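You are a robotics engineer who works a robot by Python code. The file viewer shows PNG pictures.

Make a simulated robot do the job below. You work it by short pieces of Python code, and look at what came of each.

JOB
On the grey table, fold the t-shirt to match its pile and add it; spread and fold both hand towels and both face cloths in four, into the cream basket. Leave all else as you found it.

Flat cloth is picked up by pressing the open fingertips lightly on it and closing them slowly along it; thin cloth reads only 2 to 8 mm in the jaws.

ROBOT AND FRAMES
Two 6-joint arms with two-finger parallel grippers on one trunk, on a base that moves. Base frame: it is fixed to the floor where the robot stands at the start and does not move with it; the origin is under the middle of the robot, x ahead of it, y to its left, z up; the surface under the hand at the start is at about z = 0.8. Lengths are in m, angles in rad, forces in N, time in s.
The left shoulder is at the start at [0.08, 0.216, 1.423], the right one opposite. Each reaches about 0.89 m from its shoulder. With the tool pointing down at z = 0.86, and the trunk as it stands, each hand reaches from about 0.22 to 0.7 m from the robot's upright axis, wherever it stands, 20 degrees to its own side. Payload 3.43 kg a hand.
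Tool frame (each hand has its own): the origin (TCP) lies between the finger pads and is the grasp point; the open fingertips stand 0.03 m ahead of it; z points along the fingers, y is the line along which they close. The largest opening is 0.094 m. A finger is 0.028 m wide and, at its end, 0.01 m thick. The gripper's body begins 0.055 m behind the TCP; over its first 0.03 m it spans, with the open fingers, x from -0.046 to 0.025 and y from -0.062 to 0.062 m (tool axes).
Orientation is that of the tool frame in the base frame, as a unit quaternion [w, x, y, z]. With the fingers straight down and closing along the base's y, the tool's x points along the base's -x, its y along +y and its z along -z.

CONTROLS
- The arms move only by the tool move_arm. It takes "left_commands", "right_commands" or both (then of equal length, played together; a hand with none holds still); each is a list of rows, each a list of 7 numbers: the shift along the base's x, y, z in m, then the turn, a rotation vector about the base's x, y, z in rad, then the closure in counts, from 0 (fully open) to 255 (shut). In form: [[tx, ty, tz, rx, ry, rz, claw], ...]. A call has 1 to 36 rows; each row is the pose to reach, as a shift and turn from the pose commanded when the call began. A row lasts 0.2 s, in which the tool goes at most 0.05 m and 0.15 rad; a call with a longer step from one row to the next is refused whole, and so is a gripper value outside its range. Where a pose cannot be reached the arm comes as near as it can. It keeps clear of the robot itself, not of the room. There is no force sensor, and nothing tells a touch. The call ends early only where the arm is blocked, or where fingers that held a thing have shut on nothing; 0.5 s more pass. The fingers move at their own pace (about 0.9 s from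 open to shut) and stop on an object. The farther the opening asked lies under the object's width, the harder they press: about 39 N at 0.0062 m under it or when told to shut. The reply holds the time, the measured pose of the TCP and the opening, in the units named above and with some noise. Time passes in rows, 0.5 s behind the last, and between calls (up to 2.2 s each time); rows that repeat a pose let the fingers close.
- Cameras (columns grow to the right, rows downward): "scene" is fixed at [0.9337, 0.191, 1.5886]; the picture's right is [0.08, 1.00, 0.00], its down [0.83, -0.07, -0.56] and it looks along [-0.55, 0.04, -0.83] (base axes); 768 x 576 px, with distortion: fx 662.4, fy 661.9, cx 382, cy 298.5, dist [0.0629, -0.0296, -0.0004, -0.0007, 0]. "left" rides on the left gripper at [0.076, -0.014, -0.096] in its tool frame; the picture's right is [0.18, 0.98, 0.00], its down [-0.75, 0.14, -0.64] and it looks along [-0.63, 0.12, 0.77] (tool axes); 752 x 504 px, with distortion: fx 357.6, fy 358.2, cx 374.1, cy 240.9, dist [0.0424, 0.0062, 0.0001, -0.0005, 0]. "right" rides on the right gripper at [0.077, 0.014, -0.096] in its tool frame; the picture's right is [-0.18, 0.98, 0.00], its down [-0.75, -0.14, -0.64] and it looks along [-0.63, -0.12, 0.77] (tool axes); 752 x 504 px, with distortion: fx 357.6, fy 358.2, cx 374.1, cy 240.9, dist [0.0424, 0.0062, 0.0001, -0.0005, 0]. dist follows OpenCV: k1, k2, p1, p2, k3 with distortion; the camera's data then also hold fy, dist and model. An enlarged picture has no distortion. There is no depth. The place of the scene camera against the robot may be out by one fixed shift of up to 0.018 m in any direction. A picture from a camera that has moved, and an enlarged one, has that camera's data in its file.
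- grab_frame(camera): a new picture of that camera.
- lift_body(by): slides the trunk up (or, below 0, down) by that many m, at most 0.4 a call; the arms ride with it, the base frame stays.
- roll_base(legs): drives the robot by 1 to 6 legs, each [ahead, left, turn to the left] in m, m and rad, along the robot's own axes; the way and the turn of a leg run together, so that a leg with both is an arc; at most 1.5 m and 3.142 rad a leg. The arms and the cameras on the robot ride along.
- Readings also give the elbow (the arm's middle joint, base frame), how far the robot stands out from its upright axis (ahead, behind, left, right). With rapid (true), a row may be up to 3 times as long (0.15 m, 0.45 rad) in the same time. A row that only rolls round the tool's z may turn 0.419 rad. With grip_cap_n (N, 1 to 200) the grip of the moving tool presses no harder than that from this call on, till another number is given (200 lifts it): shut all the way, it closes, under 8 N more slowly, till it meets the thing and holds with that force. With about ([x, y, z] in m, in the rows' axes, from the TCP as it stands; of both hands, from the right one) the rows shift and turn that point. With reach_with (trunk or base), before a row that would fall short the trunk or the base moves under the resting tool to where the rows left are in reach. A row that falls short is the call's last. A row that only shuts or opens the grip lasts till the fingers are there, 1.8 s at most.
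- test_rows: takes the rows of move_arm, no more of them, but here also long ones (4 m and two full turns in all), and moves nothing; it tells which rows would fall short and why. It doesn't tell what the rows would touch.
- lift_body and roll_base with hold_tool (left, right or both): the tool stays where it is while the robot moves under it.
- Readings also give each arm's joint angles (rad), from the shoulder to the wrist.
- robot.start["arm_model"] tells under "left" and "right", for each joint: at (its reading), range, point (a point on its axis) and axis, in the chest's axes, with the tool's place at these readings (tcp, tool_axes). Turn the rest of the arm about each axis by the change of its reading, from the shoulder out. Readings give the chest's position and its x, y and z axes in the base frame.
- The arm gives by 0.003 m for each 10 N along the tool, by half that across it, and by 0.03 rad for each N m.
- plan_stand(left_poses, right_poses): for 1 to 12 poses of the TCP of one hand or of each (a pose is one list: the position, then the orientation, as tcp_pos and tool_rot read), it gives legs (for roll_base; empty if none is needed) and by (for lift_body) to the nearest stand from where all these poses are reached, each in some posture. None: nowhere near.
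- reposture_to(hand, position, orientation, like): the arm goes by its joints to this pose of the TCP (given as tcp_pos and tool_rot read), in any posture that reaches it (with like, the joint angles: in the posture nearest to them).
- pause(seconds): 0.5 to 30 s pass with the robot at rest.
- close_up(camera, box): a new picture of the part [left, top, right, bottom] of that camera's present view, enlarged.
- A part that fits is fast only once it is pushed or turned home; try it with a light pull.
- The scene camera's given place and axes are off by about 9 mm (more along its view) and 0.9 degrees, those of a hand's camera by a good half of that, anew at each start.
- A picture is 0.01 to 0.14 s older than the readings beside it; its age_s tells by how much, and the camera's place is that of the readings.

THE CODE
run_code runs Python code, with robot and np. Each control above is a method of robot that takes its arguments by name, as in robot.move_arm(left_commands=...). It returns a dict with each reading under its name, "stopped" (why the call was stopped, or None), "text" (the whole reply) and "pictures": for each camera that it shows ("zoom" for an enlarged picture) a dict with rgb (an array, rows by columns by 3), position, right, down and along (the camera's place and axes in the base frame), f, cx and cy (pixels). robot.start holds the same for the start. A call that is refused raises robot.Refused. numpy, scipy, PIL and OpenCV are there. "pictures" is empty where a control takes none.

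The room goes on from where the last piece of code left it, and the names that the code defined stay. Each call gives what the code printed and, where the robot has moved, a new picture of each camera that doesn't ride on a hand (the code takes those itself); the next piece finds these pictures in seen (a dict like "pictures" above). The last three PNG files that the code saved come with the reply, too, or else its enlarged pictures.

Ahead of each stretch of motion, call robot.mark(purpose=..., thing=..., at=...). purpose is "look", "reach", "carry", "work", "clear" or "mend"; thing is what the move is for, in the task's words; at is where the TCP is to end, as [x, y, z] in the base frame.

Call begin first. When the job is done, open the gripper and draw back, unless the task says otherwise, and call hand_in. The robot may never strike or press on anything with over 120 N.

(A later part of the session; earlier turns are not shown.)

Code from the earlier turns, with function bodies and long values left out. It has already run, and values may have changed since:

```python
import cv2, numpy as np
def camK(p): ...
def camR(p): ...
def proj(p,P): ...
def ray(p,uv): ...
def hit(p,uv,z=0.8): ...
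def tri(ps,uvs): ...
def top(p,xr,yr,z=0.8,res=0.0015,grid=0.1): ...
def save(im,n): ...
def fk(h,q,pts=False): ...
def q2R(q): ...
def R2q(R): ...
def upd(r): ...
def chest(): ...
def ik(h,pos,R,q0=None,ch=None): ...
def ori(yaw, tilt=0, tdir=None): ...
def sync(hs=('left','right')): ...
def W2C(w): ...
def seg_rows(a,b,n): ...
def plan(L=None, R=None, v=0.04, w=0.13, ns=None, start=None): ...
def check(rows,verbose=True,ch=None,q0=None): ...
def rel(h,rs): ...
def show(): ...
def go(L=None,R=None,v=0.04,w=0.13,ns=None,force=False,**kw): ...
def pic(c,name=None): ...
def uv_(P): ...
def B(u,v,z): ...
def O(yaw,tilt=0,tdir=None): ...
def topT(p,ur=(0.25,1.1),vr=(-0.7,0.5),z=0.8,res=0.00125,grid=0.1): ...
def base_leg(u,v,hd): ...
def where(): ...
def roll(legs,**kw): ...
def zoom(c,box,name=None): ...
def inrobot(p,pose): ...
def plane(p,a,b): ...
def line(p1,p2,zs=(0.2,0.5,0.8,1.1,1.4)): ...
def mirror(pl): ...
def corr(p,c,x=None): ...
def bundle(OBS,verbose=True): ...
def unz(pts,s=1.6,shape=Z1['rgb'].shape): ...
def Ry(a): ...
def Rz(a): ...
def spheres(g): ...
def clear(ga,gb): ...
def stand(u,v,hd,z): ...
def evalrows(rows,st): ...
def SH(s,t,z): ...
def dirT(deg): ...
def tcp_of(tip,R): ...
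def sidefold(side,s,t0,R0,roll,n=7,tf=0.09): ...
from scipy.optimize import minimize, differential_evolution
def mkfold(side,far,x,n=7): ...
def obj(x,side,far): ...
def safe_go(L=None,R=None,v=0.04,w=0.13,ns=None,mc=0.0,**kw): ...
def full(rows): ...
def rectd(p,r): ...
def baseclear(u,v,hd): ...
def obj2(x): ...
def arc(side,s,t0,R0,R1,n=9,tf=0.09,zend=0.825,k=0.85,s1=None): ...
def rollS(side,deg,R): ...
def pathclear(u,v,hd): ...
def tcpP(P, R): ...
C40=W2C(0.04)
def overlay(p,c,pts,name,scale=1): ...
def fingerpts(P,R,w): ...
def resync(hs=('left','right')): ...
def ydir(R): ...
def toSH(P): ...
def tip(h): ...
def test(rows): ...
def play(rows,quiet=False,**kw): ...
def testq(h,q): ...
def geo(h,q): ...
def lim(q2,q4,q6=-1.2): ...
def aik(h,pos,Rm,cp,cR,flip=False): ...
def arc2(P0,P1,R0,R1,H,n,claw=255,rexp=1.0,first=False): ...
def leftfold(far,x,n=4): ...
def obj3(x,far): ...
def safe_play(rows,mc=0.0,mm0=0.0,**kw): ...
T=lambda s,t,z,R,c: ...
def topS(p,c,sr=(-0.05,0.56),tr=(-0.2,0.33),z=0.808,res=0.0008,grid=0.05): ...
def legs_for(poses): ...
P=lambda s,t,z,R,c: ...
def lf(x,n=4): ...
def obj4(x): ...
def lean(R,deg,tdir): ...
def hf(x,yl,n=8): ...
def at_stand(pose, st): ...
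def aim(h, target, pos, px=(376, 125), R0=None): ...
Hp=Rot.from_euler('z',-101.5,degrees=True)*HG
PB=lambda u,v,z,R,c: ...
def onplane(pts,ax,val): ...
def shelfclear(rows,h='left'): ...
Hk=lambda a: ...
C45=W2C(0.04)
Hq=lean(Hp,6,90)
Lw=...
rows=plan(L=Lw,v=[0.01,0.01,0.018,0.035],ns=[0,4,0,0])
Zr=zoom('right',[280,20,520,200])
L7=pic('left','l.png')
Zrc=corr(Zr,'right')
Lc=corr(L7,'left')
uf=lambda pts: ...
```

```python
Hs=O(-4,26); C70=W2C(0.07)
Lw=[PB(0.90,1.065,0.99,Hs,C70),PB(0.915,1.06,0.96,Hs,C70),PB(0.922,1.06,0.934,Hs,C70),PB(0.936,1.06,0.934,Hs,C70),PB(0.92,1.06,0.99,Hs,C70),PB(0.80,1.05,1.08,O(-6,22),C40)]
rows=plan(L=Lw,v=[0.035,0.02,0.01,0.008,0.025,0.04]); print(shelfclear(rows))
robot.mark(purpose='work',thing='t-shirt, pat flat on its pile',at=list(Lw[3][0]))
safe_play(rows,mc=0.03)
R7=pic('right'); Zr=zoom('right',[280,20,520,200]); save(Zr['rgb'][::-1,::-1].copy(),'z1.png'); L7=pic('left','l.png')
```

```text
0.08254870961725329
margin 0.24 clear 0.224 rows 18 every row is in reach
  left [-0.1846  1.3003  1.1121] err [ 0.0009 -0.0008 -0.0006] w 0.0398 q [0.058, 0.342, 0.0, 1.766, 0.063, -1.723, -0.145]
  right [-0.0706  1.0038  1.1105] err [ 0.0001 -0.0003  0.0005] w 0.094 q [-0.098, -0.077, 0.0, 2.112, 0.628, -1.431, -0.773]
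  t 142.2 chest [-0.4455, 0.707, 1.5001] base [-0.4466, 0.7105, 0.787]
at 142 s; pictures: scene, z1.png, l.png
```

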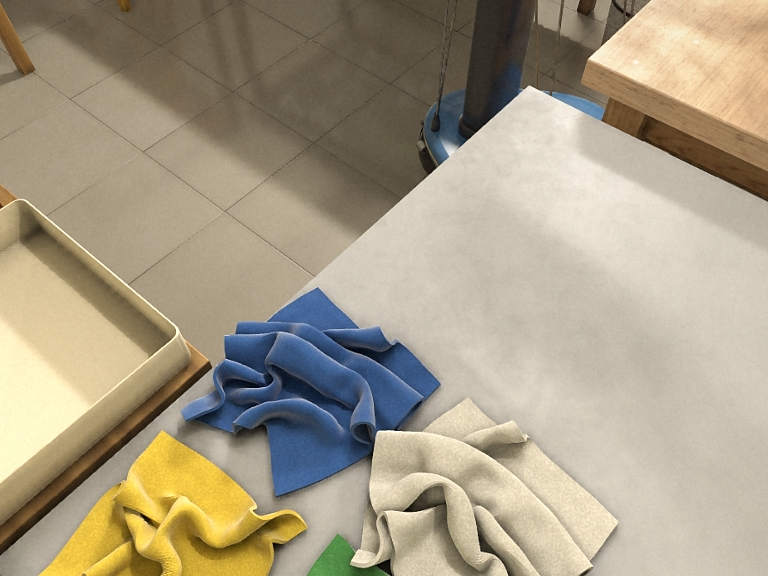

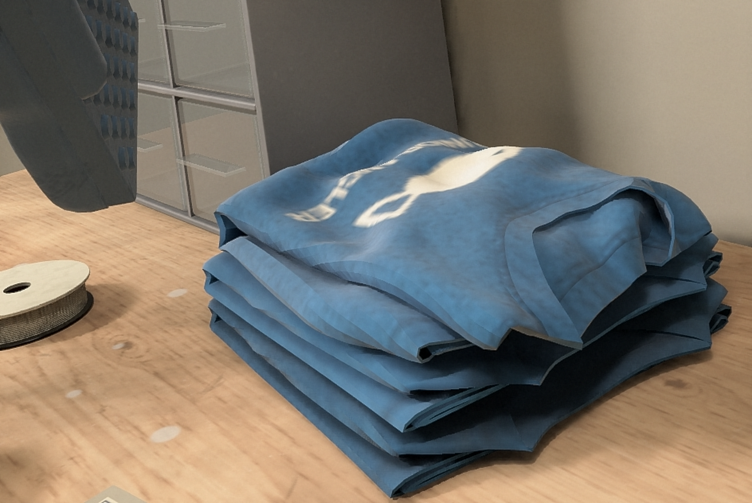

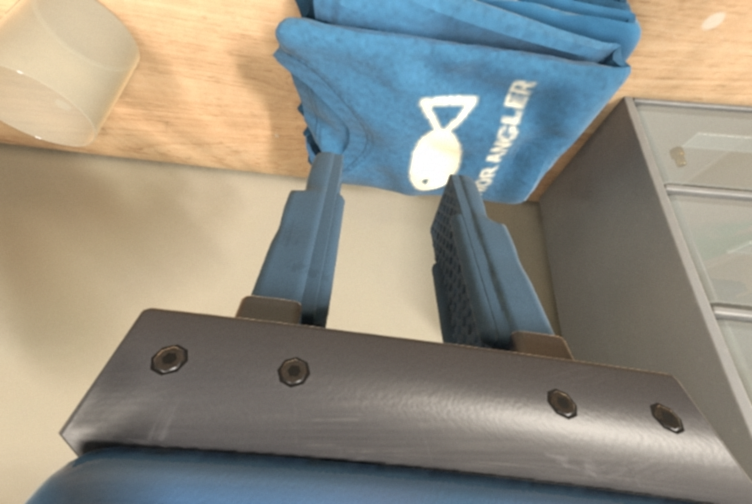

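```python
Lc=corr(L7,'left'); print('shirt on pile',uv_(hit(Lc,[(278,28),(630,68),(525,203),(345,178)],0.942)))
Zb=zoom('scene',[170,275,450,505],'zb.png')
Zw=zoom('scene',[340,385,630,576],'zw.png')
Zy=zoom('scene',[30,410,330,576],'zy.png')
S4=pic('scene')
```

```text
shirt on pile [[0.8283 0.9693 0.942 ]
 [0.8325 1.2025 0.942 ]
 [0.9897 1.2019 0.942 ]
 [0.9773 1.0102 0.942 ]]
at 142 s; pictures: zb.png, zw.png, zy.png
```

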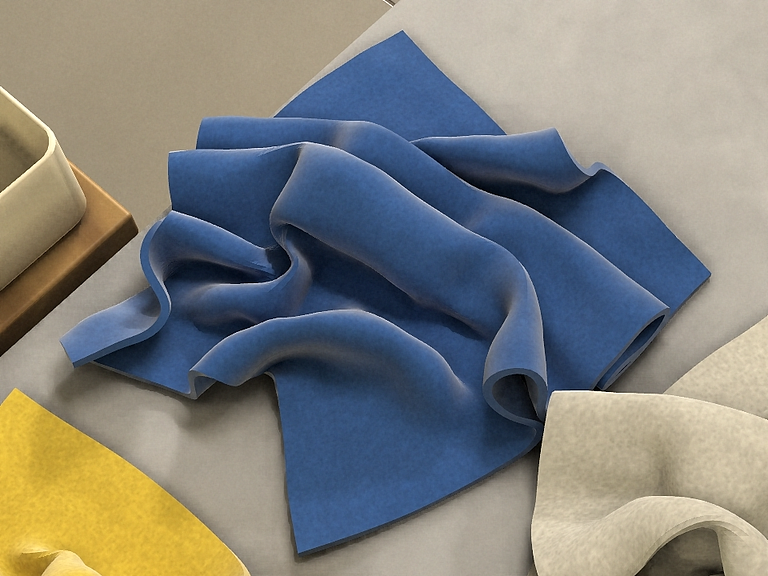

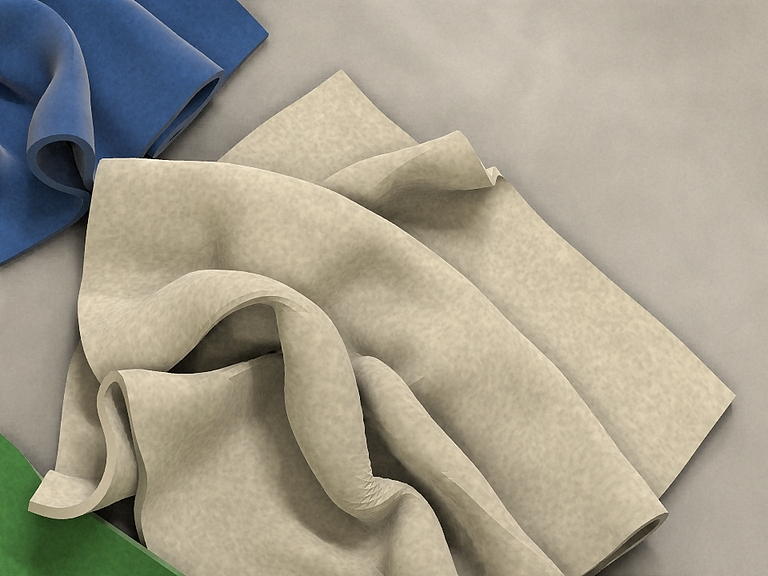

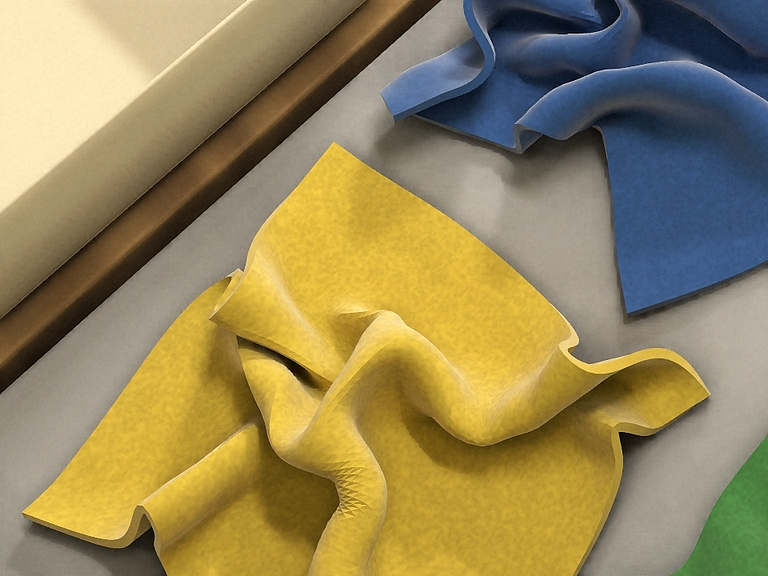

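```python
resync()
tr=B(0.60,0.52,1.12)
rows=plan(L=[(B(0.64,0.95,1.08),O(-45,14,0),C40)],R=[(tr,O(-52,72,-40),0)],w=0.145)
print(evalrows(rows,chest()),test(rows))
for r in rows['right'][::3]:
    q,m,g=aik('right',r[0],r[1].as_matrix(),*chest()); print(q.round(2),uv_(spheres(g)[:,:3])[:,2].min().round(3))
```

```text
(np.float64(0.10608022130090733), np.float64(0.22932664256809907)) every row is in reach
[-0.07 -0.15  0.    2.17  0.6  -1.32 -0.72] 1.105
[-0.06 -0.36  0.    2.28  0.38 -0.97 -0.45] 1.104
[-0.12 -0.49  0.    2.31 -0.11 -0.7   0.14] 1.092
[-0.22 -0.52  0.    2.28 -0.77 -0.77  0.92] 1.084
[-0.24 -0.46  0.    2.22 -1.08 -1.06  1.35] 1.081
at 142 s; pictures: scene
```

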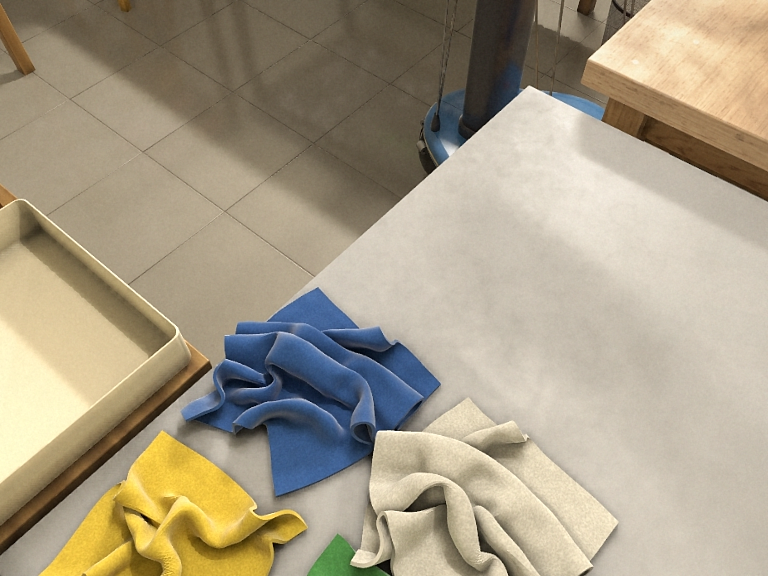

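```python
robot.mark(purpose='look',thing='room above the grey table and the basket',at=list(tr))
safe_play(rows,mc=0.03)
R12=pic('right'); save(cv2.resize(R12['rgb'][::-1,::-1],None,fx=1.5,fy=1.5,interpolation=cv2.INTER_CUBIC),'r.png')
Rc=corr(R12,'right')
for P_ in [(1.06,-0.67,0.8),(1.06,-0.67,1.4),(0.795,-0.525,1.59),(0.15,-0.67,1.4),(0.15,-0.67,0.9),(1.06,0.1,1.4),(0.6,-0.67,1.4)]:
    uv=proj(Rc,B(*P_))[0]; print(P_,((751-uv[0])*1.5).round(),((503-uv[1])*1.5).round())
```

```text
margin 0.11 clear 0.229 rows 13 every row is in reach
  left [-0.2191  1.1248  1.0808] err [0.0001 0.0005 0.0008] w 0.0398 q [-0.243, 0.033, 0.0, 2.108, -0.056, -1.902, -0.569]
  right [0.0575 0.7923 1.119 ] err [ 0.0009  0.0003 -0.001 ] w 0.094 q [-0.234, -0.457, 0.0, 2.224, -1.07, -1.056, 1.347]
  t 145.9 chest [-0.4455, 0.7068, 1.5001] base [-0.4466, 0.7106, 0.787]
(1.06, -0.67, 0.8) 819.0 642.0
(1.06, -0.67, 1.4) 694.0 400.0
(0.795, -0.525, 1.59) 725.0 266.0
(0.15, -0.67, 1.4) 1178.0 119.0
(0.15, -0.67, 0.9) 1517.0 400.0
(1.06, 0.1, 1.4) 462.0 391.0
(0.6, -0.67, 1.4) 876.0 294.0
at 146 s; pictures: scene, r.png
```

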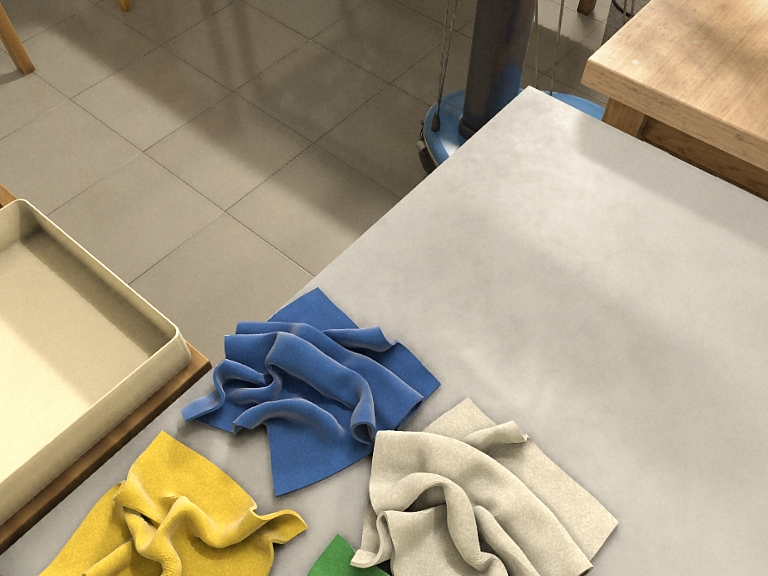

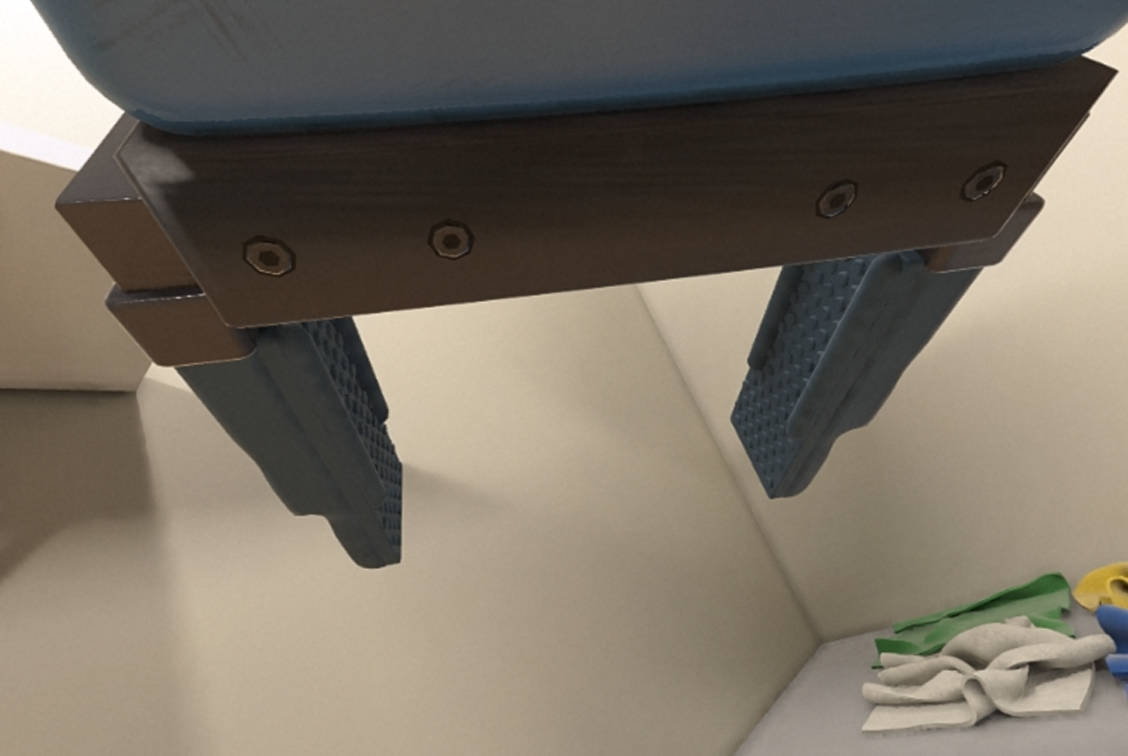

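```python
Zbc=corr(Zb,'scene'); Zwc=corr(Zw,'scene'); Zyc=corr(Zy,'scene')
print('blue',uv_(hit(Zbc,[(403,31),(710,277),(297,554),(670,310),(640,200),(480,477),(283,440)],0.805))[:,:2])
save(topT(Zbc,(0.3,0.68),(-0.48,-0.1),z=0.805,res=0.0005,grid=0.05),'t1.png')
def Y(yaw,ln=0,ld=0): return lean(O(yaw),ln,ld)
def cyc(x):
    l1,l2,l3,l4=x
    Ls=[PB(0.585,-0.182,0.803,Y(-90,0),0),PB(0.62,-0.1,0.95,Y(-90,l1),0),PB(0.70,0.35,1.12,Y(-90,l2),0),PB(0.6,0.35,0.98,Y(-90,l1),0),PB(0.45,0.35,0.81,Y(-90,0),0),PB(0.58,0.35,0.93,Y(-90,l1/2),0),PB(0.71,0.35,0.815,Y(-90,l3),0)]
    Rs=[PB(0.53,-0.39,0.803,Y(-116,0),0),PB(0.58,-0.4,0.95,Y(-100,l1),0),PB(0.70,-0.09,1.12,Y(-90,l2),0),PB(0.6,-0.09,0.98,Y(-90,l1),0),PB(0.45,-0.09,0.81,Y(-90,0),0),PB(0.58,-0.09,0.93,Y(-90,l1/2),0),PB(0.71,-0.09,0.815,Y(-90,l3),0)]
    one={'right':[PB(0.65,0.11,0.805,Y(0,15),0),PB(0.05,-0.58,1.05,Y(0,l4,-90),0),PB(0.22,-0.58,1.05,Y(0,l4,-90),0),PB(0.05,-0.42,0.81,Y(0,0),0)]}
    return {'left':[list(p) for p in Ls],'right':[list(p) for p in Rs]},{'right':[list(p) for p in one['right']]}
def ob(x):
    a_,b_=cyc(x[4:]); mm,cl=evalrows(a_,stand(*x[:4])); m2,_=evalrows(b_,stand(*x[:4]))
    return -min(mm*0.3,m2*0.3,cl,baseclear(*x[:3])+0.015,0.04)+0.0001*sum(x[4:])/2
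s=differential_evolution(ob,[(0.03,0.22),(-0.02,0.14),(-30,10),(1.36,1.505),(0,35),(0,40),(0,35),(0,35)],maxiter=60,popsize=8,seed=1,polish=False); x=s.x
a_,b_=cyc(x[4:]); print(x.round(3),np.round(evalrows(a_,stand(*x[:4])),3),np.round(evalrows(b_,stand(*x[:4])),3),baseclear(*x[:3]))
for h in a_: print(h,[float(round(aik(h,p[0],p[1].as_matrix(),*stand(*x[:4]))[1],2)) for p in a_[h]])
print([float(round(aik('right',p[0],p[1].as_matrix(),*stand(*x[:4]))[1],2)) for p in b_['right']])
```

```text
blue [[ 0.3753 -0.1587]
 [ 0.6035 -0.1695]
 [ 0.5429 -0.4091]
 [ 0.5992 -0.1975]
 [ 0.5473 -0.1574]
 [ 0.5837 -0.3258]
 [ 0.4977 -0.374 ]]
[ 0.074  0.039 -7.291  1.376 28.185 39.986  0.738 34.798] [0.106 0.066] [0.105 9.   ] 0.03618906282026785
left [0.11, 0.13, 0.14, 0.23, 0.22, 0.11, 0.45]
right [0.32, 0.34, 0.23, 0.27, 0.22, 0.15, 0.17]
[0.11, 0.11, 0.11, 0.11]
at 146 s; pictures: t1.png
```

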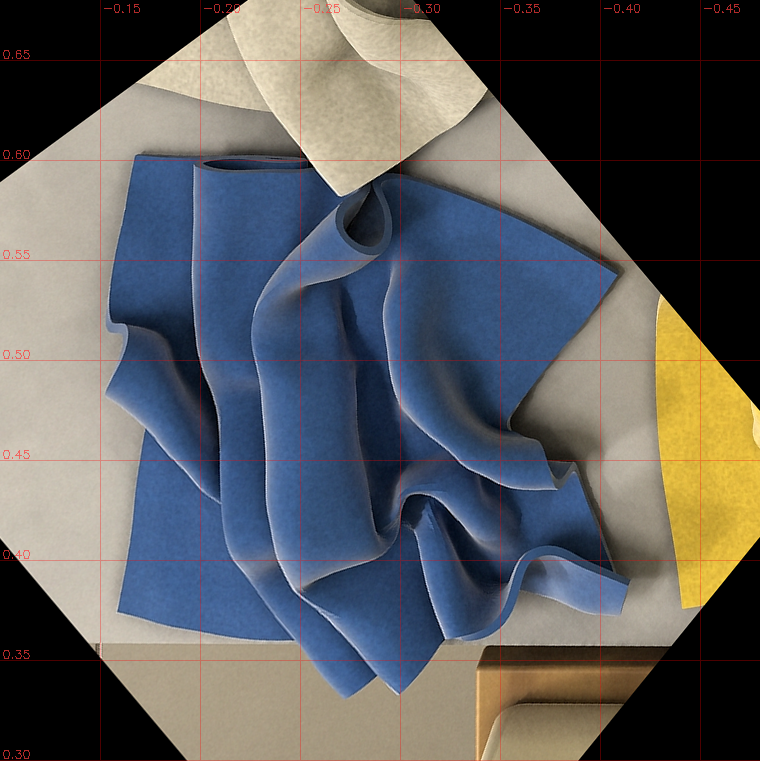

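```python
legs,m=legs_for([(0.05,0.58,0),(0.08,0.04,-9)]); print(m); assert m>0.01
robot.mark(purpose='reach',thing='blue hand towel, two corners of a long edge',at=list(B(0.585,-0.18,0.83)))
r=roll(legs)
RLg=Y(-90); RRg=Y(-114)
def dir2(a): return np.array([np.cos(np.radians(a)),np.sin(np.radians(a))])
cB=np.array([0.6035,-0.1695]); cC=np.array([0.5429,-0.4091])
WO=0.032; CW=W2C(WO)
gB=cB+dir2(180)*(0.008+WO/2)+dir2(-90)*0.008; gC=cC+dir2(156)*(0.008+WO/2)+dir2(66)*0.016
dz=chest()[0][2]-1.39
safe_go(L=[PB(*gB,0.86+dz,RLg,CW)],R=[(B(0.50,-0.35,1.05),O(-85,35,-30),CW),PB(*gC,0.86+dz,RRg,CW)][1:],w=0.145,mc=0.02)
r=robot.lift_body(by=-dz); upd(r); sync(); show()
L5=pic('left'); R5=pic('right')
overlay(L5,'left',fingerpts(B(*gB,0.805),RLg,WO),'l.png'); overlay(R5,'right',fingerpts(B(*gC,0.805),RRg,WO),'r.png')
```

```text
0.03212841072813677
stopped None
base uv [0.0798 0.0431 1.5001] hd -9.043392791175066 out [0.49, 0.4, 0.32, 0.36] L [0.5508 0.1027 1.0805] R [ 0.4424 -0.3153  1.1197]
margin 0.11 clear 0.064 rows 11 every row is in reach
  left [0.5373 0.2834 0.9999] err [ 0.002  -0.0009 -0.0002] w 0.0335 q [-0.668, 0.667, 0.0, 0.916, -0.003, -1.583, -0.742]
  right [0.6468 0.099  0.9991] err [ 0.0018 -0.0019 -0.001 ] w 0.032 q [0.305, 0.274, 0.0, 1.55, -0.002, -1.824, 1.525]
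  t 154.9 chest [0.0286, 0.0845, 1.5001] base [0.0245, 0.0859, 0.625]
  left [0.5369 0.2837 0.8907] err [0. 0. 0.] w 0.0335 q [-0.667, 0.667, 0.0, 0.918, -0.003, -1.585, -0.742]
  right [0.6462 0.0995 0.8898] err [0. 0. 0.] w 0.032 q [0.305, 0.274, 0.0, 1.55, -0.002, -1.824, 1.527]
  t 156.8 chest [0.0279, 0.0845, 1.3902] base [0.0244, 0.0859, 0.625]
at 157 s; pictures: scene, l.png, r.png
```

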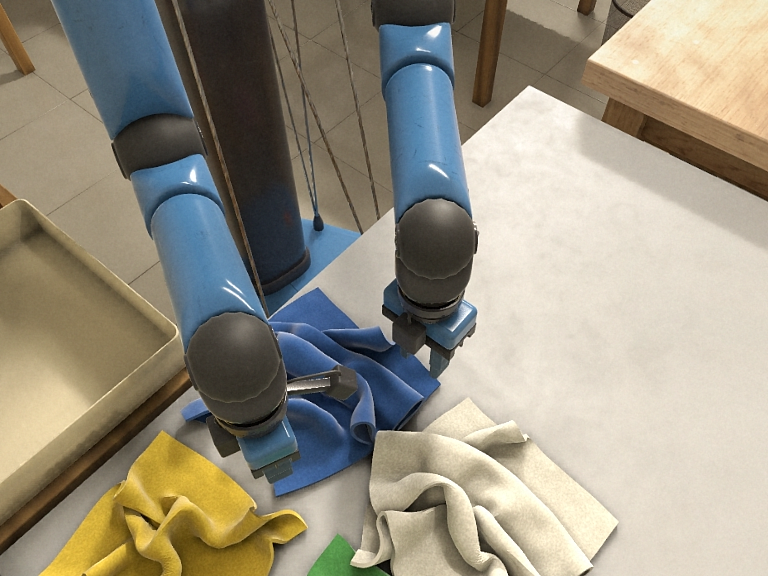

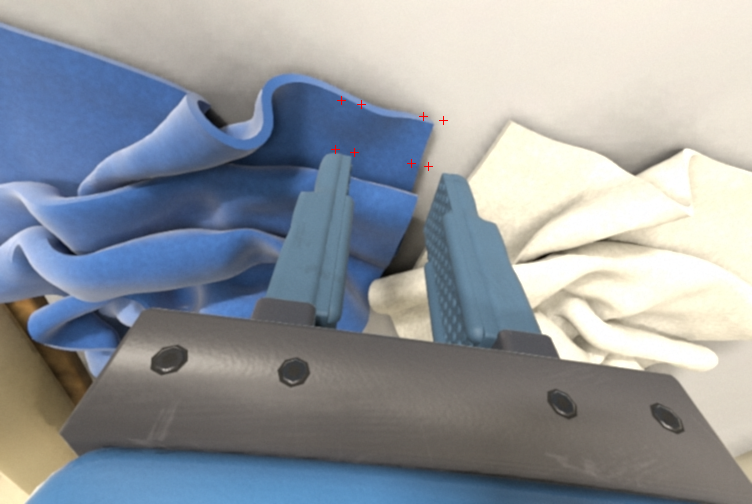

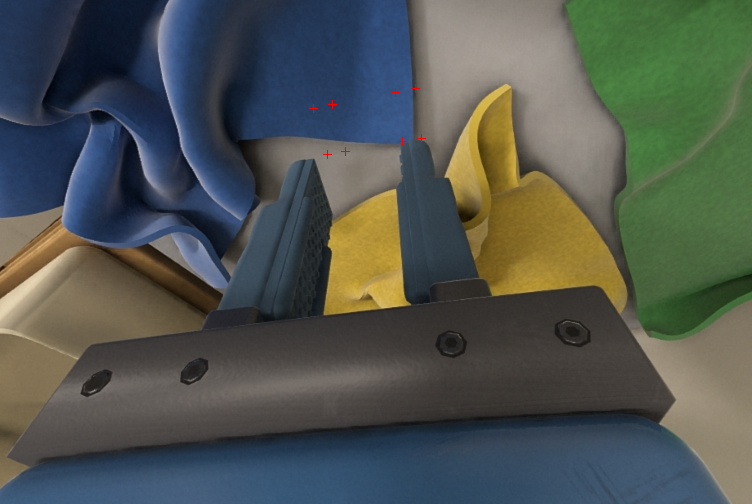

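```python
cB=uv_(hit(corr(L5,'left'),[(433,123)],0.805))[0,:2]; cC=uv_(hit(corr(R5,'right'),[(414,145)],0.805))[0,:2]; print(cB,cC)
def pinch_wps(g,R,wo,din,z=0.8012,shift=None,hover=0.012):
    # g: (u,v) middle between the fingertips; din: heading of the inner finger; the inner finger stays put
    c=W2C(wo); s=(wo-0.005)/2*0.9 if shift is None else shift; g2=np.array(g)+dir2(din)*s
    return [PB(*g,z+hover,R,c),PB(*g,z,R,c),(None,None,c),PB(*g2,z,R,255),(None,None,255)]
PV=dict(v=[0.025,0.005,1,1,1],ns=[0,0,1,5,2])
gB=cB+dir2(180)*(0.008+WO/2)+dir2(-90)*0.011; gC=cC+dir2(156)*(0.008+WO/2)+dir2(66)*0.019
safe_go(pinch_wps(gB,RLg,WO,180),pinch_wps(gC,RRg,WO,156),mc=0.02,**PV)
L7=pic('left','l.png'); R7=pic('right','r.png')
```

```text
[ 0.6012 -0.1669] [ 0.541  -0.4086]
margin 0.12 clear 0.055 rows 13 every row is in reach
  left [0.5269 0.2738 0.8341] err [0.0015 0.0001 0.0029] w 0.0047 q [-0.686, 0.674, 0.0, 0.724, -0.003, -1.393, -0.731]
  right [0.6322 0.0985 0.8338] err [0.0013 0.     0.0026] w 0.0047 q [0.3, 0.22, 0.0, 1.447, 0.007, -1.656, 1.531]
  t 159.5 chest [0.027, 0.0846, 1.3903] base [0.0244, 0.0859, 0.627]
at 160 s; pictures: scene, l.png, r.png
```

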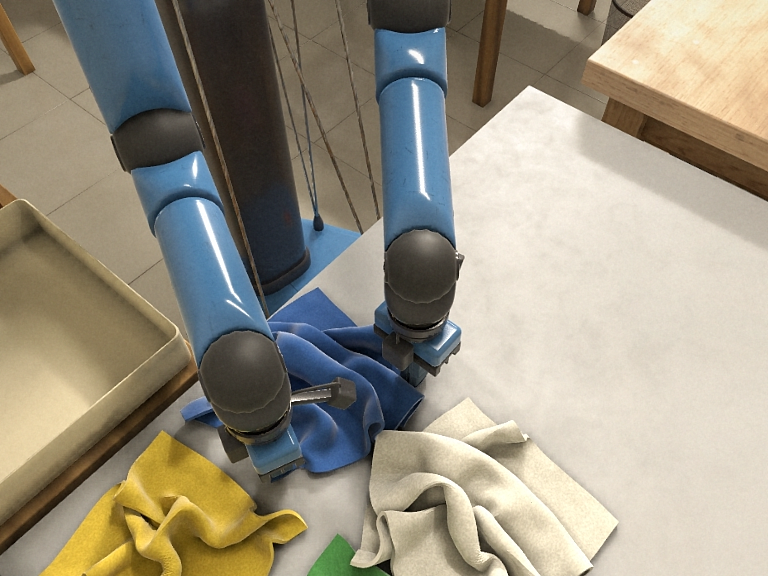

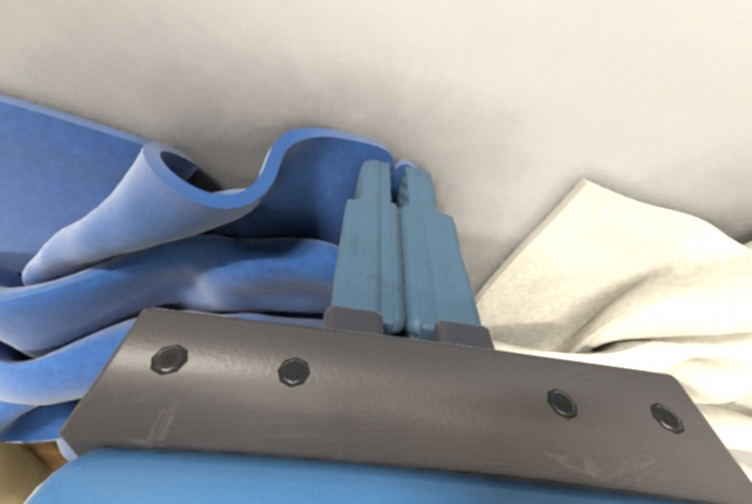

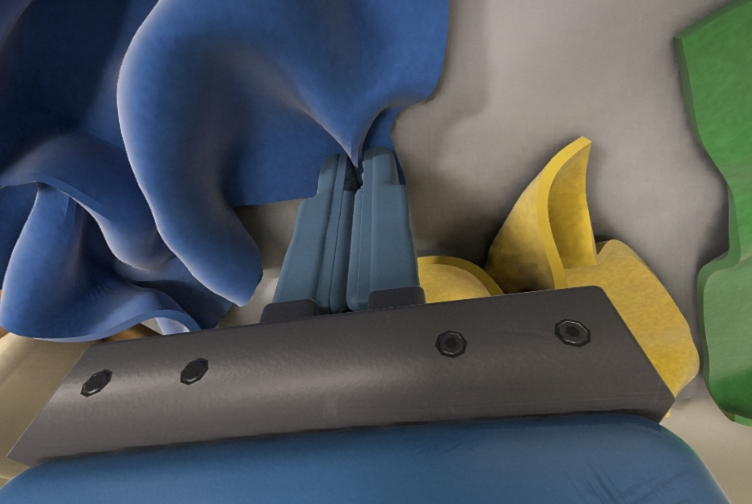

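```python
TB=lambda u,v,z,R,c:(tcp_of(B(u,v,z),R),R,c)
Lw=[TB(0.565,-0.15,0.86,Y(-90,5),255),TB(0.58,0.0,0.97,Y(-90,28),255),TB(0.64,0.17,1.07,Y(-90,38),255),TB(0.72,0.31,1.13,Y(-90,40),255)]
Rw=[TB(0.52,-0.385,0.86,Y(-108,3),255),TB(0.55,-0.32,0.97,Y(-96,20),255),TB(0.63,-0.19,1.07,Y(-90,33),255),TB(0.72,-0.07,1.13,Y(-90,38),255)]
robot.mark(purpose='work',thing='blue hand towel, spread',at=list(Lw[-1][0]))
safe_go(Lw,Rw,v=[0.02,0.04,0.04,0.035],mc=0.02)
L7=pic('left','l.png'); R7=pic('right','r.png')
```

```text
margin 0.12 clear 0.063 rows 20 every row is in reach
STOPPED stopped in row 5 (left hand): the held thing left the tool; the commanded pose is now the measured one []
  left [0.5022 0.2925 0.8891] err [0. 0. 0.] w 0.0 q [-0.679, 0.494, 0.0, 1.208, -0.068, -1.642, -0.747]
  right [0.639  0.0946 0.89  ] err [0. 0. 0.] w 0.0047 q [0.323, 0.223, 0.0, 1.62, 0.028, -1.796, 1.408]
  t 160.7 chest [0.0278, 0.0847, 1.3902] base [0.0244, 0.0859, 0.625]
at 161 s; pictures: scene, l.png, r.png
```

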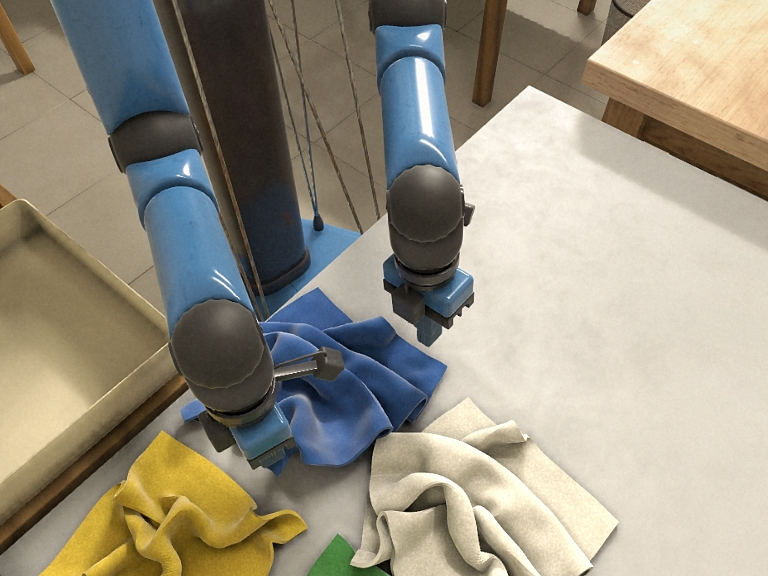

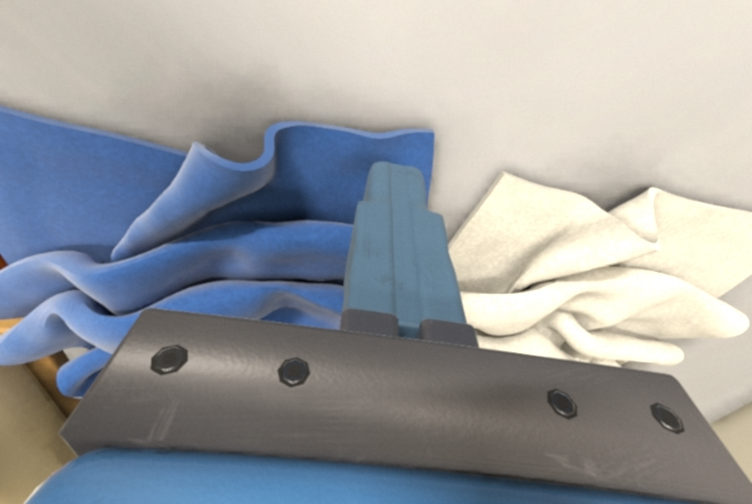

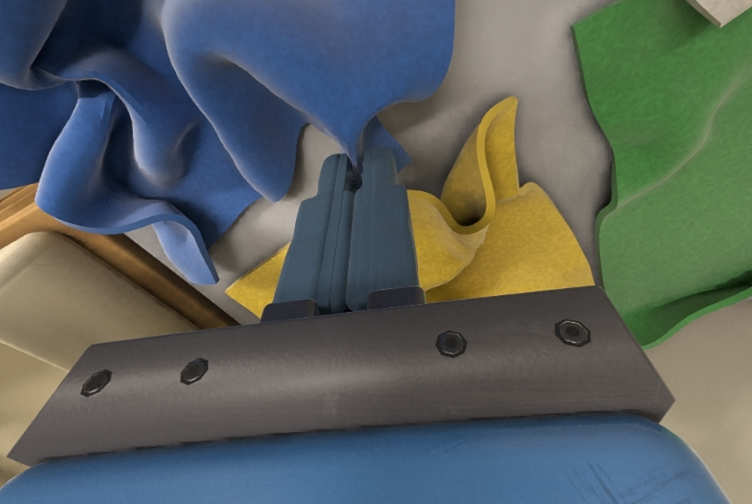

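```python
Lc=corr(L7,'left'); pts=uv_(hit(Lc,[(434,129),(428,200),(380,134),(300,124),(345,222)],0.805))[:,:2]; print(pts)
cB=pts[0]; WO=0.044; CW=W2C(WO)
gB=cB+dir2(180)*(0.010+WO/2)+dir2(-90)*0.016
robot.mark(purpose='mend',thing='blue hand towel, left corner',at=list(B(*gB,0.833)))
w_=pinch_wps(gB,RLg,WO,180,z=0.802)
safe_go([PB(*gB,0.84,RLg,CW)]+w_,v=[0.03,0.02,0.005,1,1,1],ns=[3,0,0,1,7,2],mc=0.02)
L7=pic('left','l.png')
```

```text
[[ 0.5921 -0.1399]
 [ 0.601  -0.1831]
 [ 0.5647 -0.1465]
 [ 0.5239 -0.1473]
 [ 0.5536 -0.2055]]
margin 0.11 clear 0.086 rows 18 every row is in reach
  left [0.4955 0.2734 0.8352] err [0.0016 0.     0.0032] w 0.0062 q [-0.691, 0.527, 0.0, 0.984, -0.005, -1.506, -0.721]
  right [0.6389 0.0945 0.8899] err [-0.0001 -0.0001 -0.0001] w 0.0047 q [0.323, 0.223, 0.0, 1.62, 0.028, -1.796, 1.41]
  t 164.7 chest [0.0278, 0.0844, 1.3903] base [0.0244, 0.0859, 0.625]
at 165 s; pictures: scene, l.png
```

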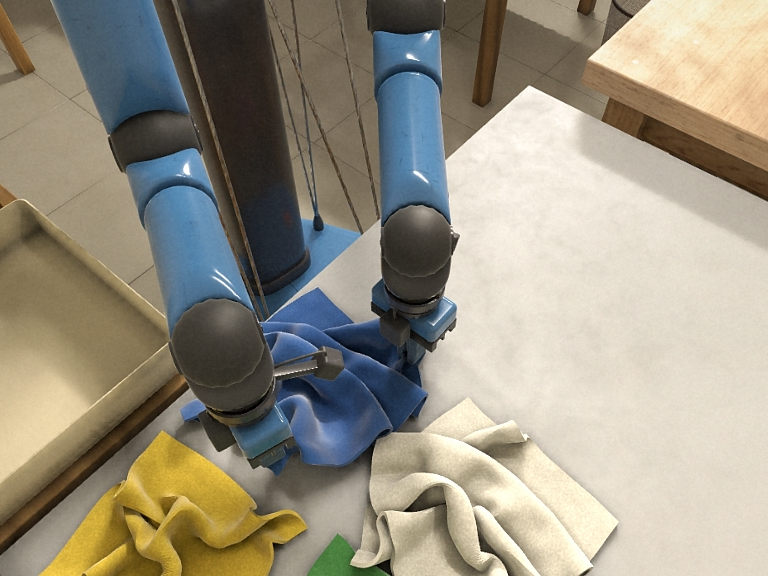

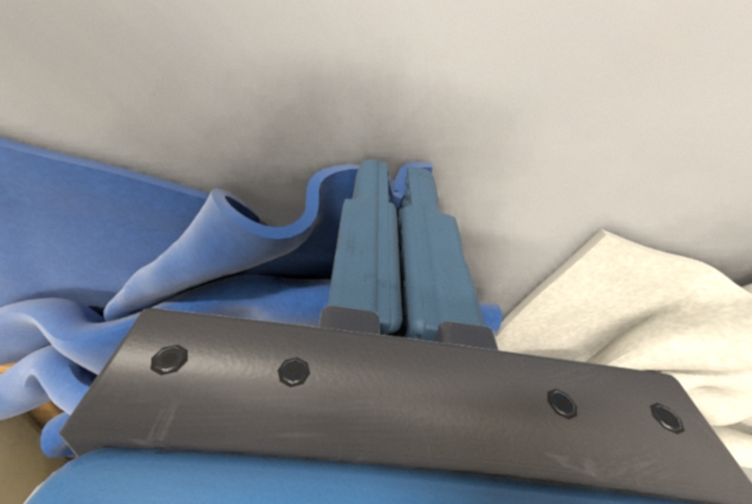

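```python
resync()
Lw=[TB(0.548,-0.15,0.85,Y(-90,4),255),TB(0.57,-0.01,0.96,Y(-90,28),255),TB(0.64,0.17,1.06,Y(-90,38),255),TB(0.72,0.31,1.12,Y(-90,40),255)]
Rw=[TB(0.52,-0.385,0.87,Y(-106,5),255),TB(0.55,-0.32,0.97,Y(-96,20),255),TB(0.63,-0.19,1.07,Y(-90,33),255),TB(0.72,-0.07,1.13,Y(-90,38),255)]
robot.mark(purpose='work',thing='blue hand towel, spread',at=list(Lw[-1][0]))
safe_go(Lw,Rw,v=[0.016,0.035,0.04,0.035],mc=0.02)
L7=pic('left','l.png'); R7=pic('right','r.png')
```

```text
margin 0.11 clear 0.087 rows 20 every row is in reach
  left [0.2747 0.7149 1.1402] err [-0.0016  0.0002 -0.0028] w 0.0051 q [0.347, 0.363, 0.0, 2.138, 0.127, -1.813, -1.688]
  right [0.5462 0.4463 1.1538] err [ 0.0006 -0.0003  0.0002] w 0.0047 q [-0.408, 0.564, 0.0, 1.845, -0.157, -1.756, 1.744]
  t 169.3 chest [0.0282, 0.0839, 1.3902] base [0.0244, 0.0859, 0.625]
at 170 s; pictures: scene, l.png, r.png
```

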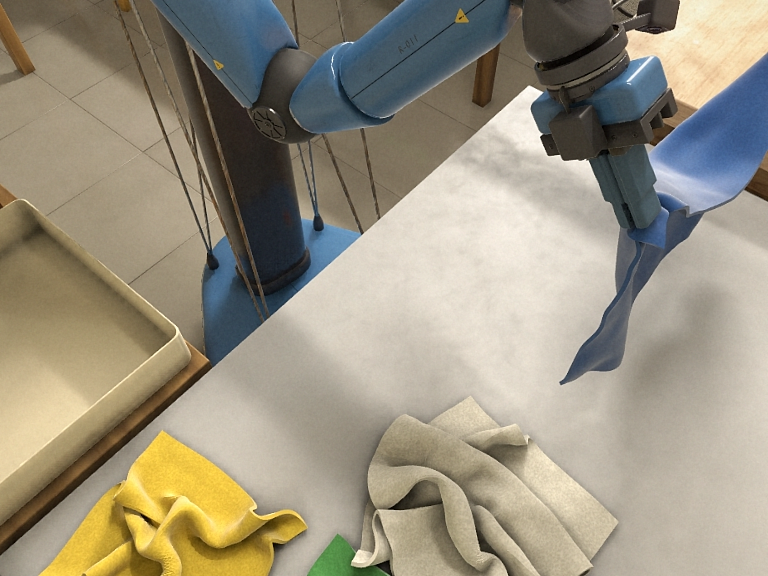

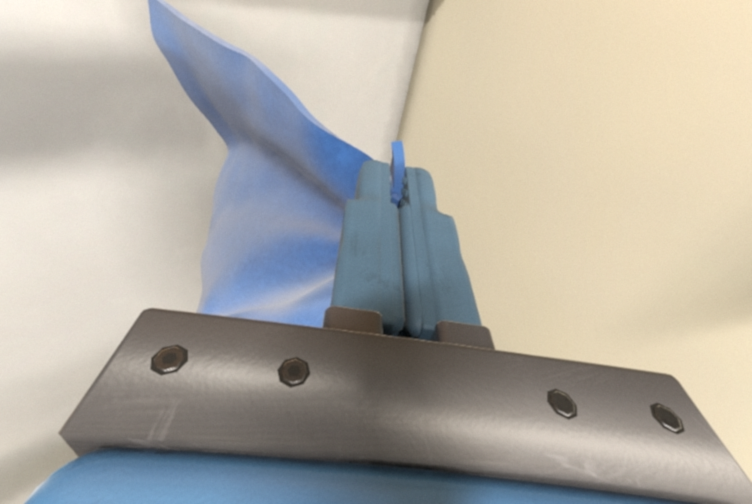

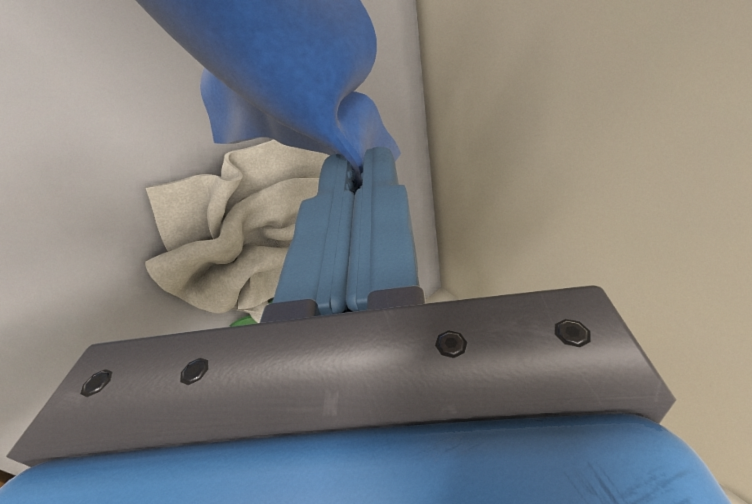

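```python
Z=zoom('scene',[530,40,768,400],'z1.png'); Zs=pic('scene')
Sc=corr(Zs,'scene'); Rc=corr(R7,'right'); Lc=corr(L7,'left')
X,e=tri([Sc,Rc],[(561,383),(213,142)]); print('bottom right corner',uv_(X),e,np.linalg.norm(X-tip('right')))
print(uv_(tip('left')),uv_(tip('right')))
ou=uv_(Sc['position'])[0]
for uu in(0.72,0.73,0.74): print(uu,np.array([ou+d*(uu-ou[0])/d[0] for d in uv_(ray(Sc,[(668,205),(690,213),(740,192),(767,150)]))]).round(3).tolist())
for vv in(0.28,0.31,0.34):
    ou=uv_(Lc['position'])[0]; d=uv_(ray(Lc,[(150,3)]))[0]; print('left bottom?',ou+d*(vv-ou[1])/d[1])
```

```text
bottom right corner [[ 0.7212 -0.1121  0.8813]] [0.007484885507774402, 0.007484885507774081] 0.25219367322641056
[[0.72 0.31 1.12]] [[ 0.72 -0.07  1.13]]
0.72 [[0.72, 0.041, 1.055], [0.72, 0.269, 0.842], [0.72, 1.141, 0.167], [0.72, 1.12, 0.342]]
0.73 [[0.73, -0.03, 1.123], [0.73, 0.169, 0.937], [0.73, 0.929, 0.349], [0.73, 0.911, 0.501]]
0.74 [[0.74, -0.101, 1.191], [0.74, 0.069, 1.033], [0.74, 0.717, 0.531], [0.74, 0.702, 0.66]]
left bottom? [0.7499 0.28   0.6645]
left bottom? [0.7149 0.31   0.8145]
left bottom? [0.6798 0.34   0.9644]
at 173 s; pictures: z1.png
```

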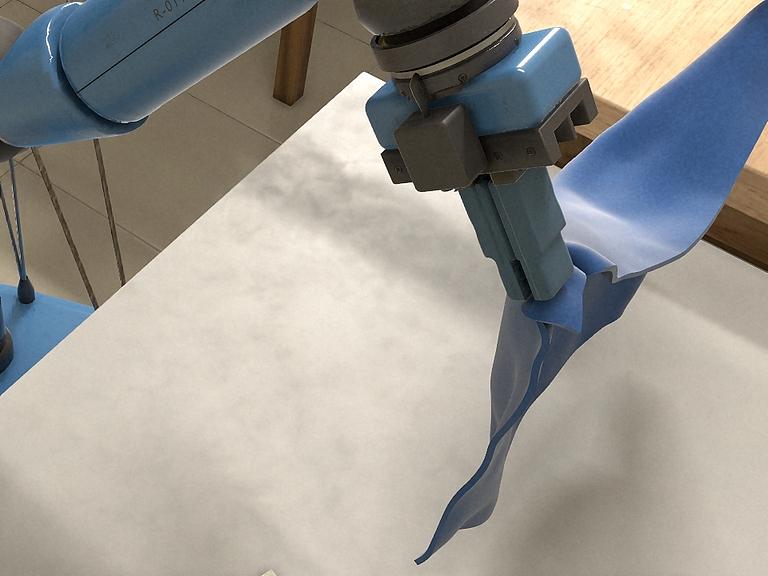

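```python
Lw=[TB(0.755,0.34,1.075,Y(-90,36),255)]; Rw=[TB(0.755,-0.10,1.087,Y(-90,36),255)]
safe_go(Lw,Rw,v=0.014,mc=0.02)
Z=zoom('scene',[530,60,768,460],'z1.png'); L7=pic('left','l.png'); R7=pic('right','r.png')
```

```text
margin 0.21 clear 0.239 rows 5 every row is in reach
  left [0.2792 0.7609 1.0963] err [-0.0018 -0.0009 -0.003 ] w 0.0051 q [0.391, 0.405, 0.0, 1.92, 0.136, -1.707, -1.742]
  right [0.5923 0.4501 1.1113] err [ 0.0002 -0.0006  0.    ] w 0.0047 q [-0.33, 0.576, 0.0, 1.674, -0.103, -1.627, 1.703]
  t 176.6 chest [0.0282, 0.0849, 1.3902] base [0.0244, 0.0859, 0.625]
at 177 s; pictures: scene, z1.png, l.png, r.png
```

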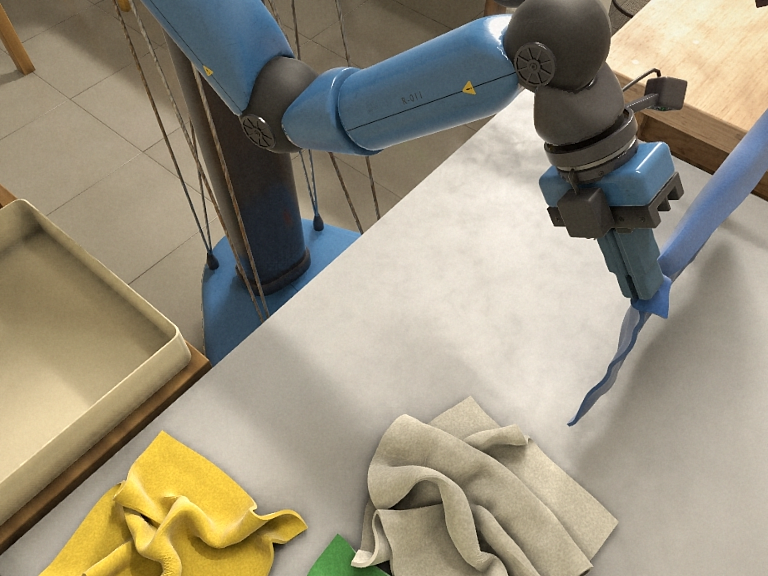

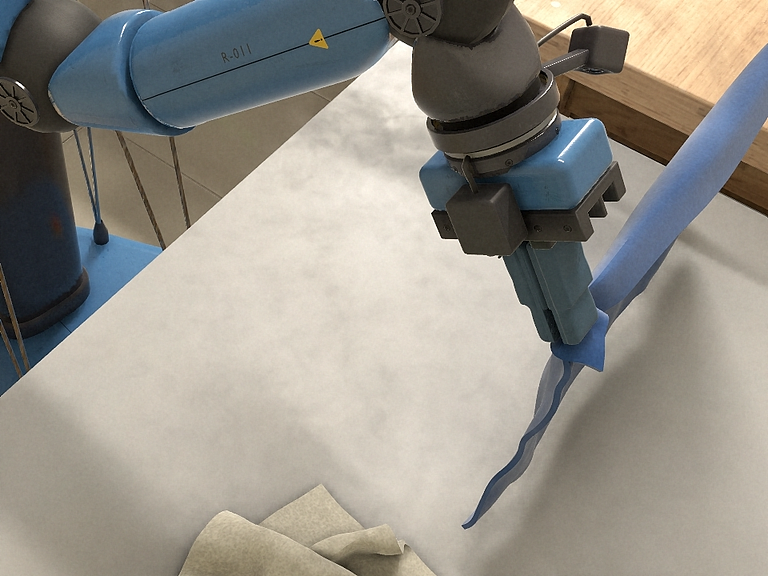

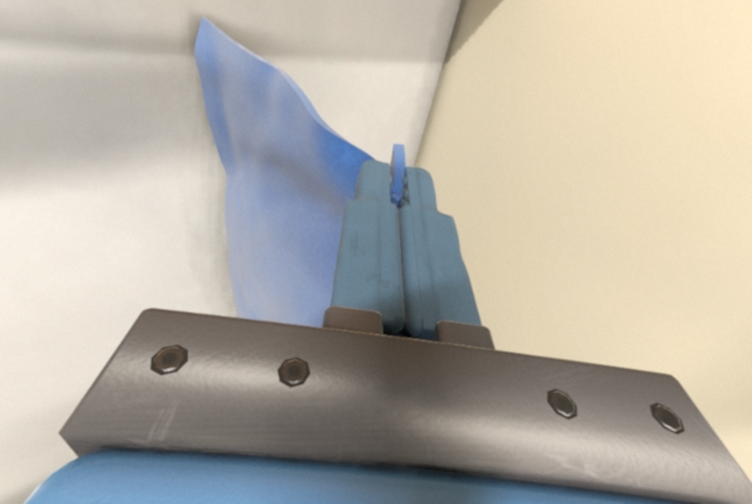

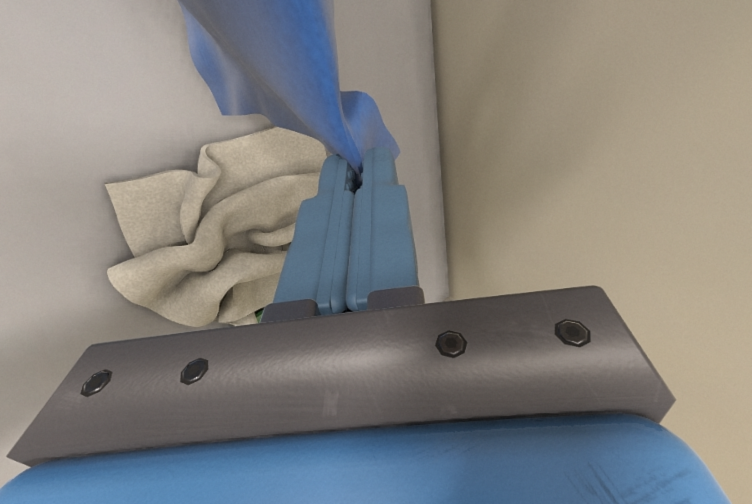

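```python
def two(seq,vl,vr,dl=0.0,yaw=-90,c=255):
    return [TB(u+dl*fu,vl,z-dl*(1-fu),Y(yaw,ln),c) for u,z,ln,fu in seq],[TB(u,vr,z,Y(yaw,ln),c) for u,z,ln,fu in seq]
Lw,Rw=two([(0.725,1.052,36,0),(0.66,1.0,34,0.2),(0.59,0.94,31,0.45),(0.52,0.872,27,0.7),(0.46,0.822,22,1)],0.341,-0.102,dl=0.010)
safe_go(Lw,Rw,v=0.028,mc=0.02)
L7=pic('left','l.png'); R7=pic('right'); Zs=pic('scene')
save(topT(corr(Zs,'scene'),(0.33,0.9),(-0.25,0.45),z=0.805,res=0.0008,grid=0.05),'t1.png')
```

```text
margin 0.32 clear 0.263 rows 16 left hand would fall short: row 14, 15, 16 (row 14: the arm would meet the robot's body; short by 0.024 m and 0.035 rad; no clear posture reaches the last pose from here; it does with the base 0.0 m ahead and 0.1 to the left; it does with the tool turned by [-0.192, 0.192, 0.0] rad about the base ax
Traceback (most recent call last):
  File "code90", line 5, in <module>
    safe_go(Lw,Rw,v=0.028,mc=0.02)
    ~~~~~~~^^^^^^^^^^^^^^^^^^^^^^^
  File "code22", line 3, in safe_go
    rows=plan(L,R,v,w,ns); return safe_play(rows,mc=mc,**kw)
                                  ~~~~~~~~~^^^^^^^^^^^^^^^^^
  File "code35", line 10, in safe_play
    raise RuntimeError('bad plan')
RuntimeError: bad plan
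at 178 s; pictures: scene
```

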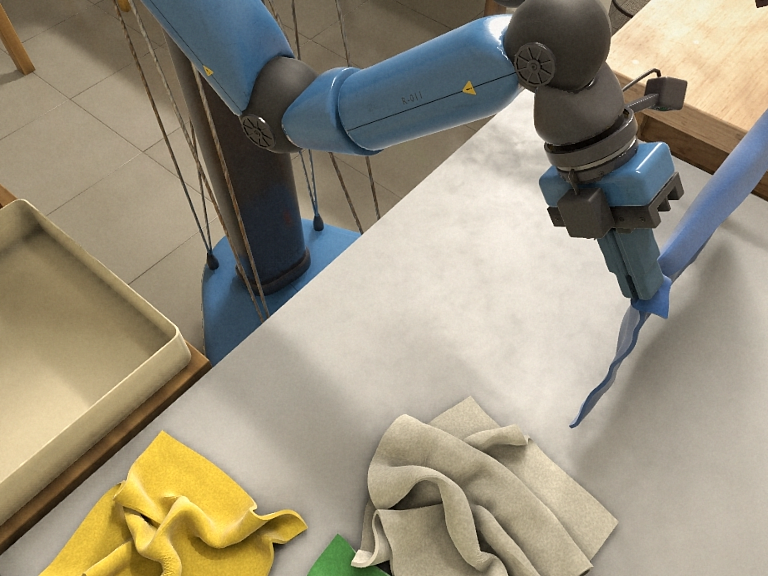

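```python
Lw,Rw=two([(0.725,1.052,35,0),(0.66,1.0,30,0.2),(0.59,0.94,22,0.45),(0.52,0.872,12,0.7),(0.462,0.820,4,1)],0.341,-0.102,dl=0.010)
safe_go(Lw,Rw,v=0.028,mc=0.02)
L7=pic('left','l.png'); R7=pic('right'); Zs=pic('scene')
save(topT(corr(Zs,'scene'),(0.33,0.9),(-0.25,0.45),z=0.805,res=0.0008,grid=0.05),'t1.png')
```

```text
margin 0.28 clear 0.278 rows 16 every row is in reach
  left [0.0894 0.572  0.8472] err [-0.0018 -0.0014 -0.0027] w 0.0051 q [0.525, -0.209, 0.0, 1.97, 0.024, -1.696, -1.932]
  right [0.3974 0.2527 0.8506] err [ 0.0001 -0.0004  0.0007] w 0.0043 q [-0.414, -0.066, 0.0, 1.843, -0.019, -1.71, 1.82]
  t 182.3 chest [0.0282, 0.0848, 1.3902] base [0.0244, 0.0859, 0.625]
at 182 s; pictures: scene, l.png, t1.png
```

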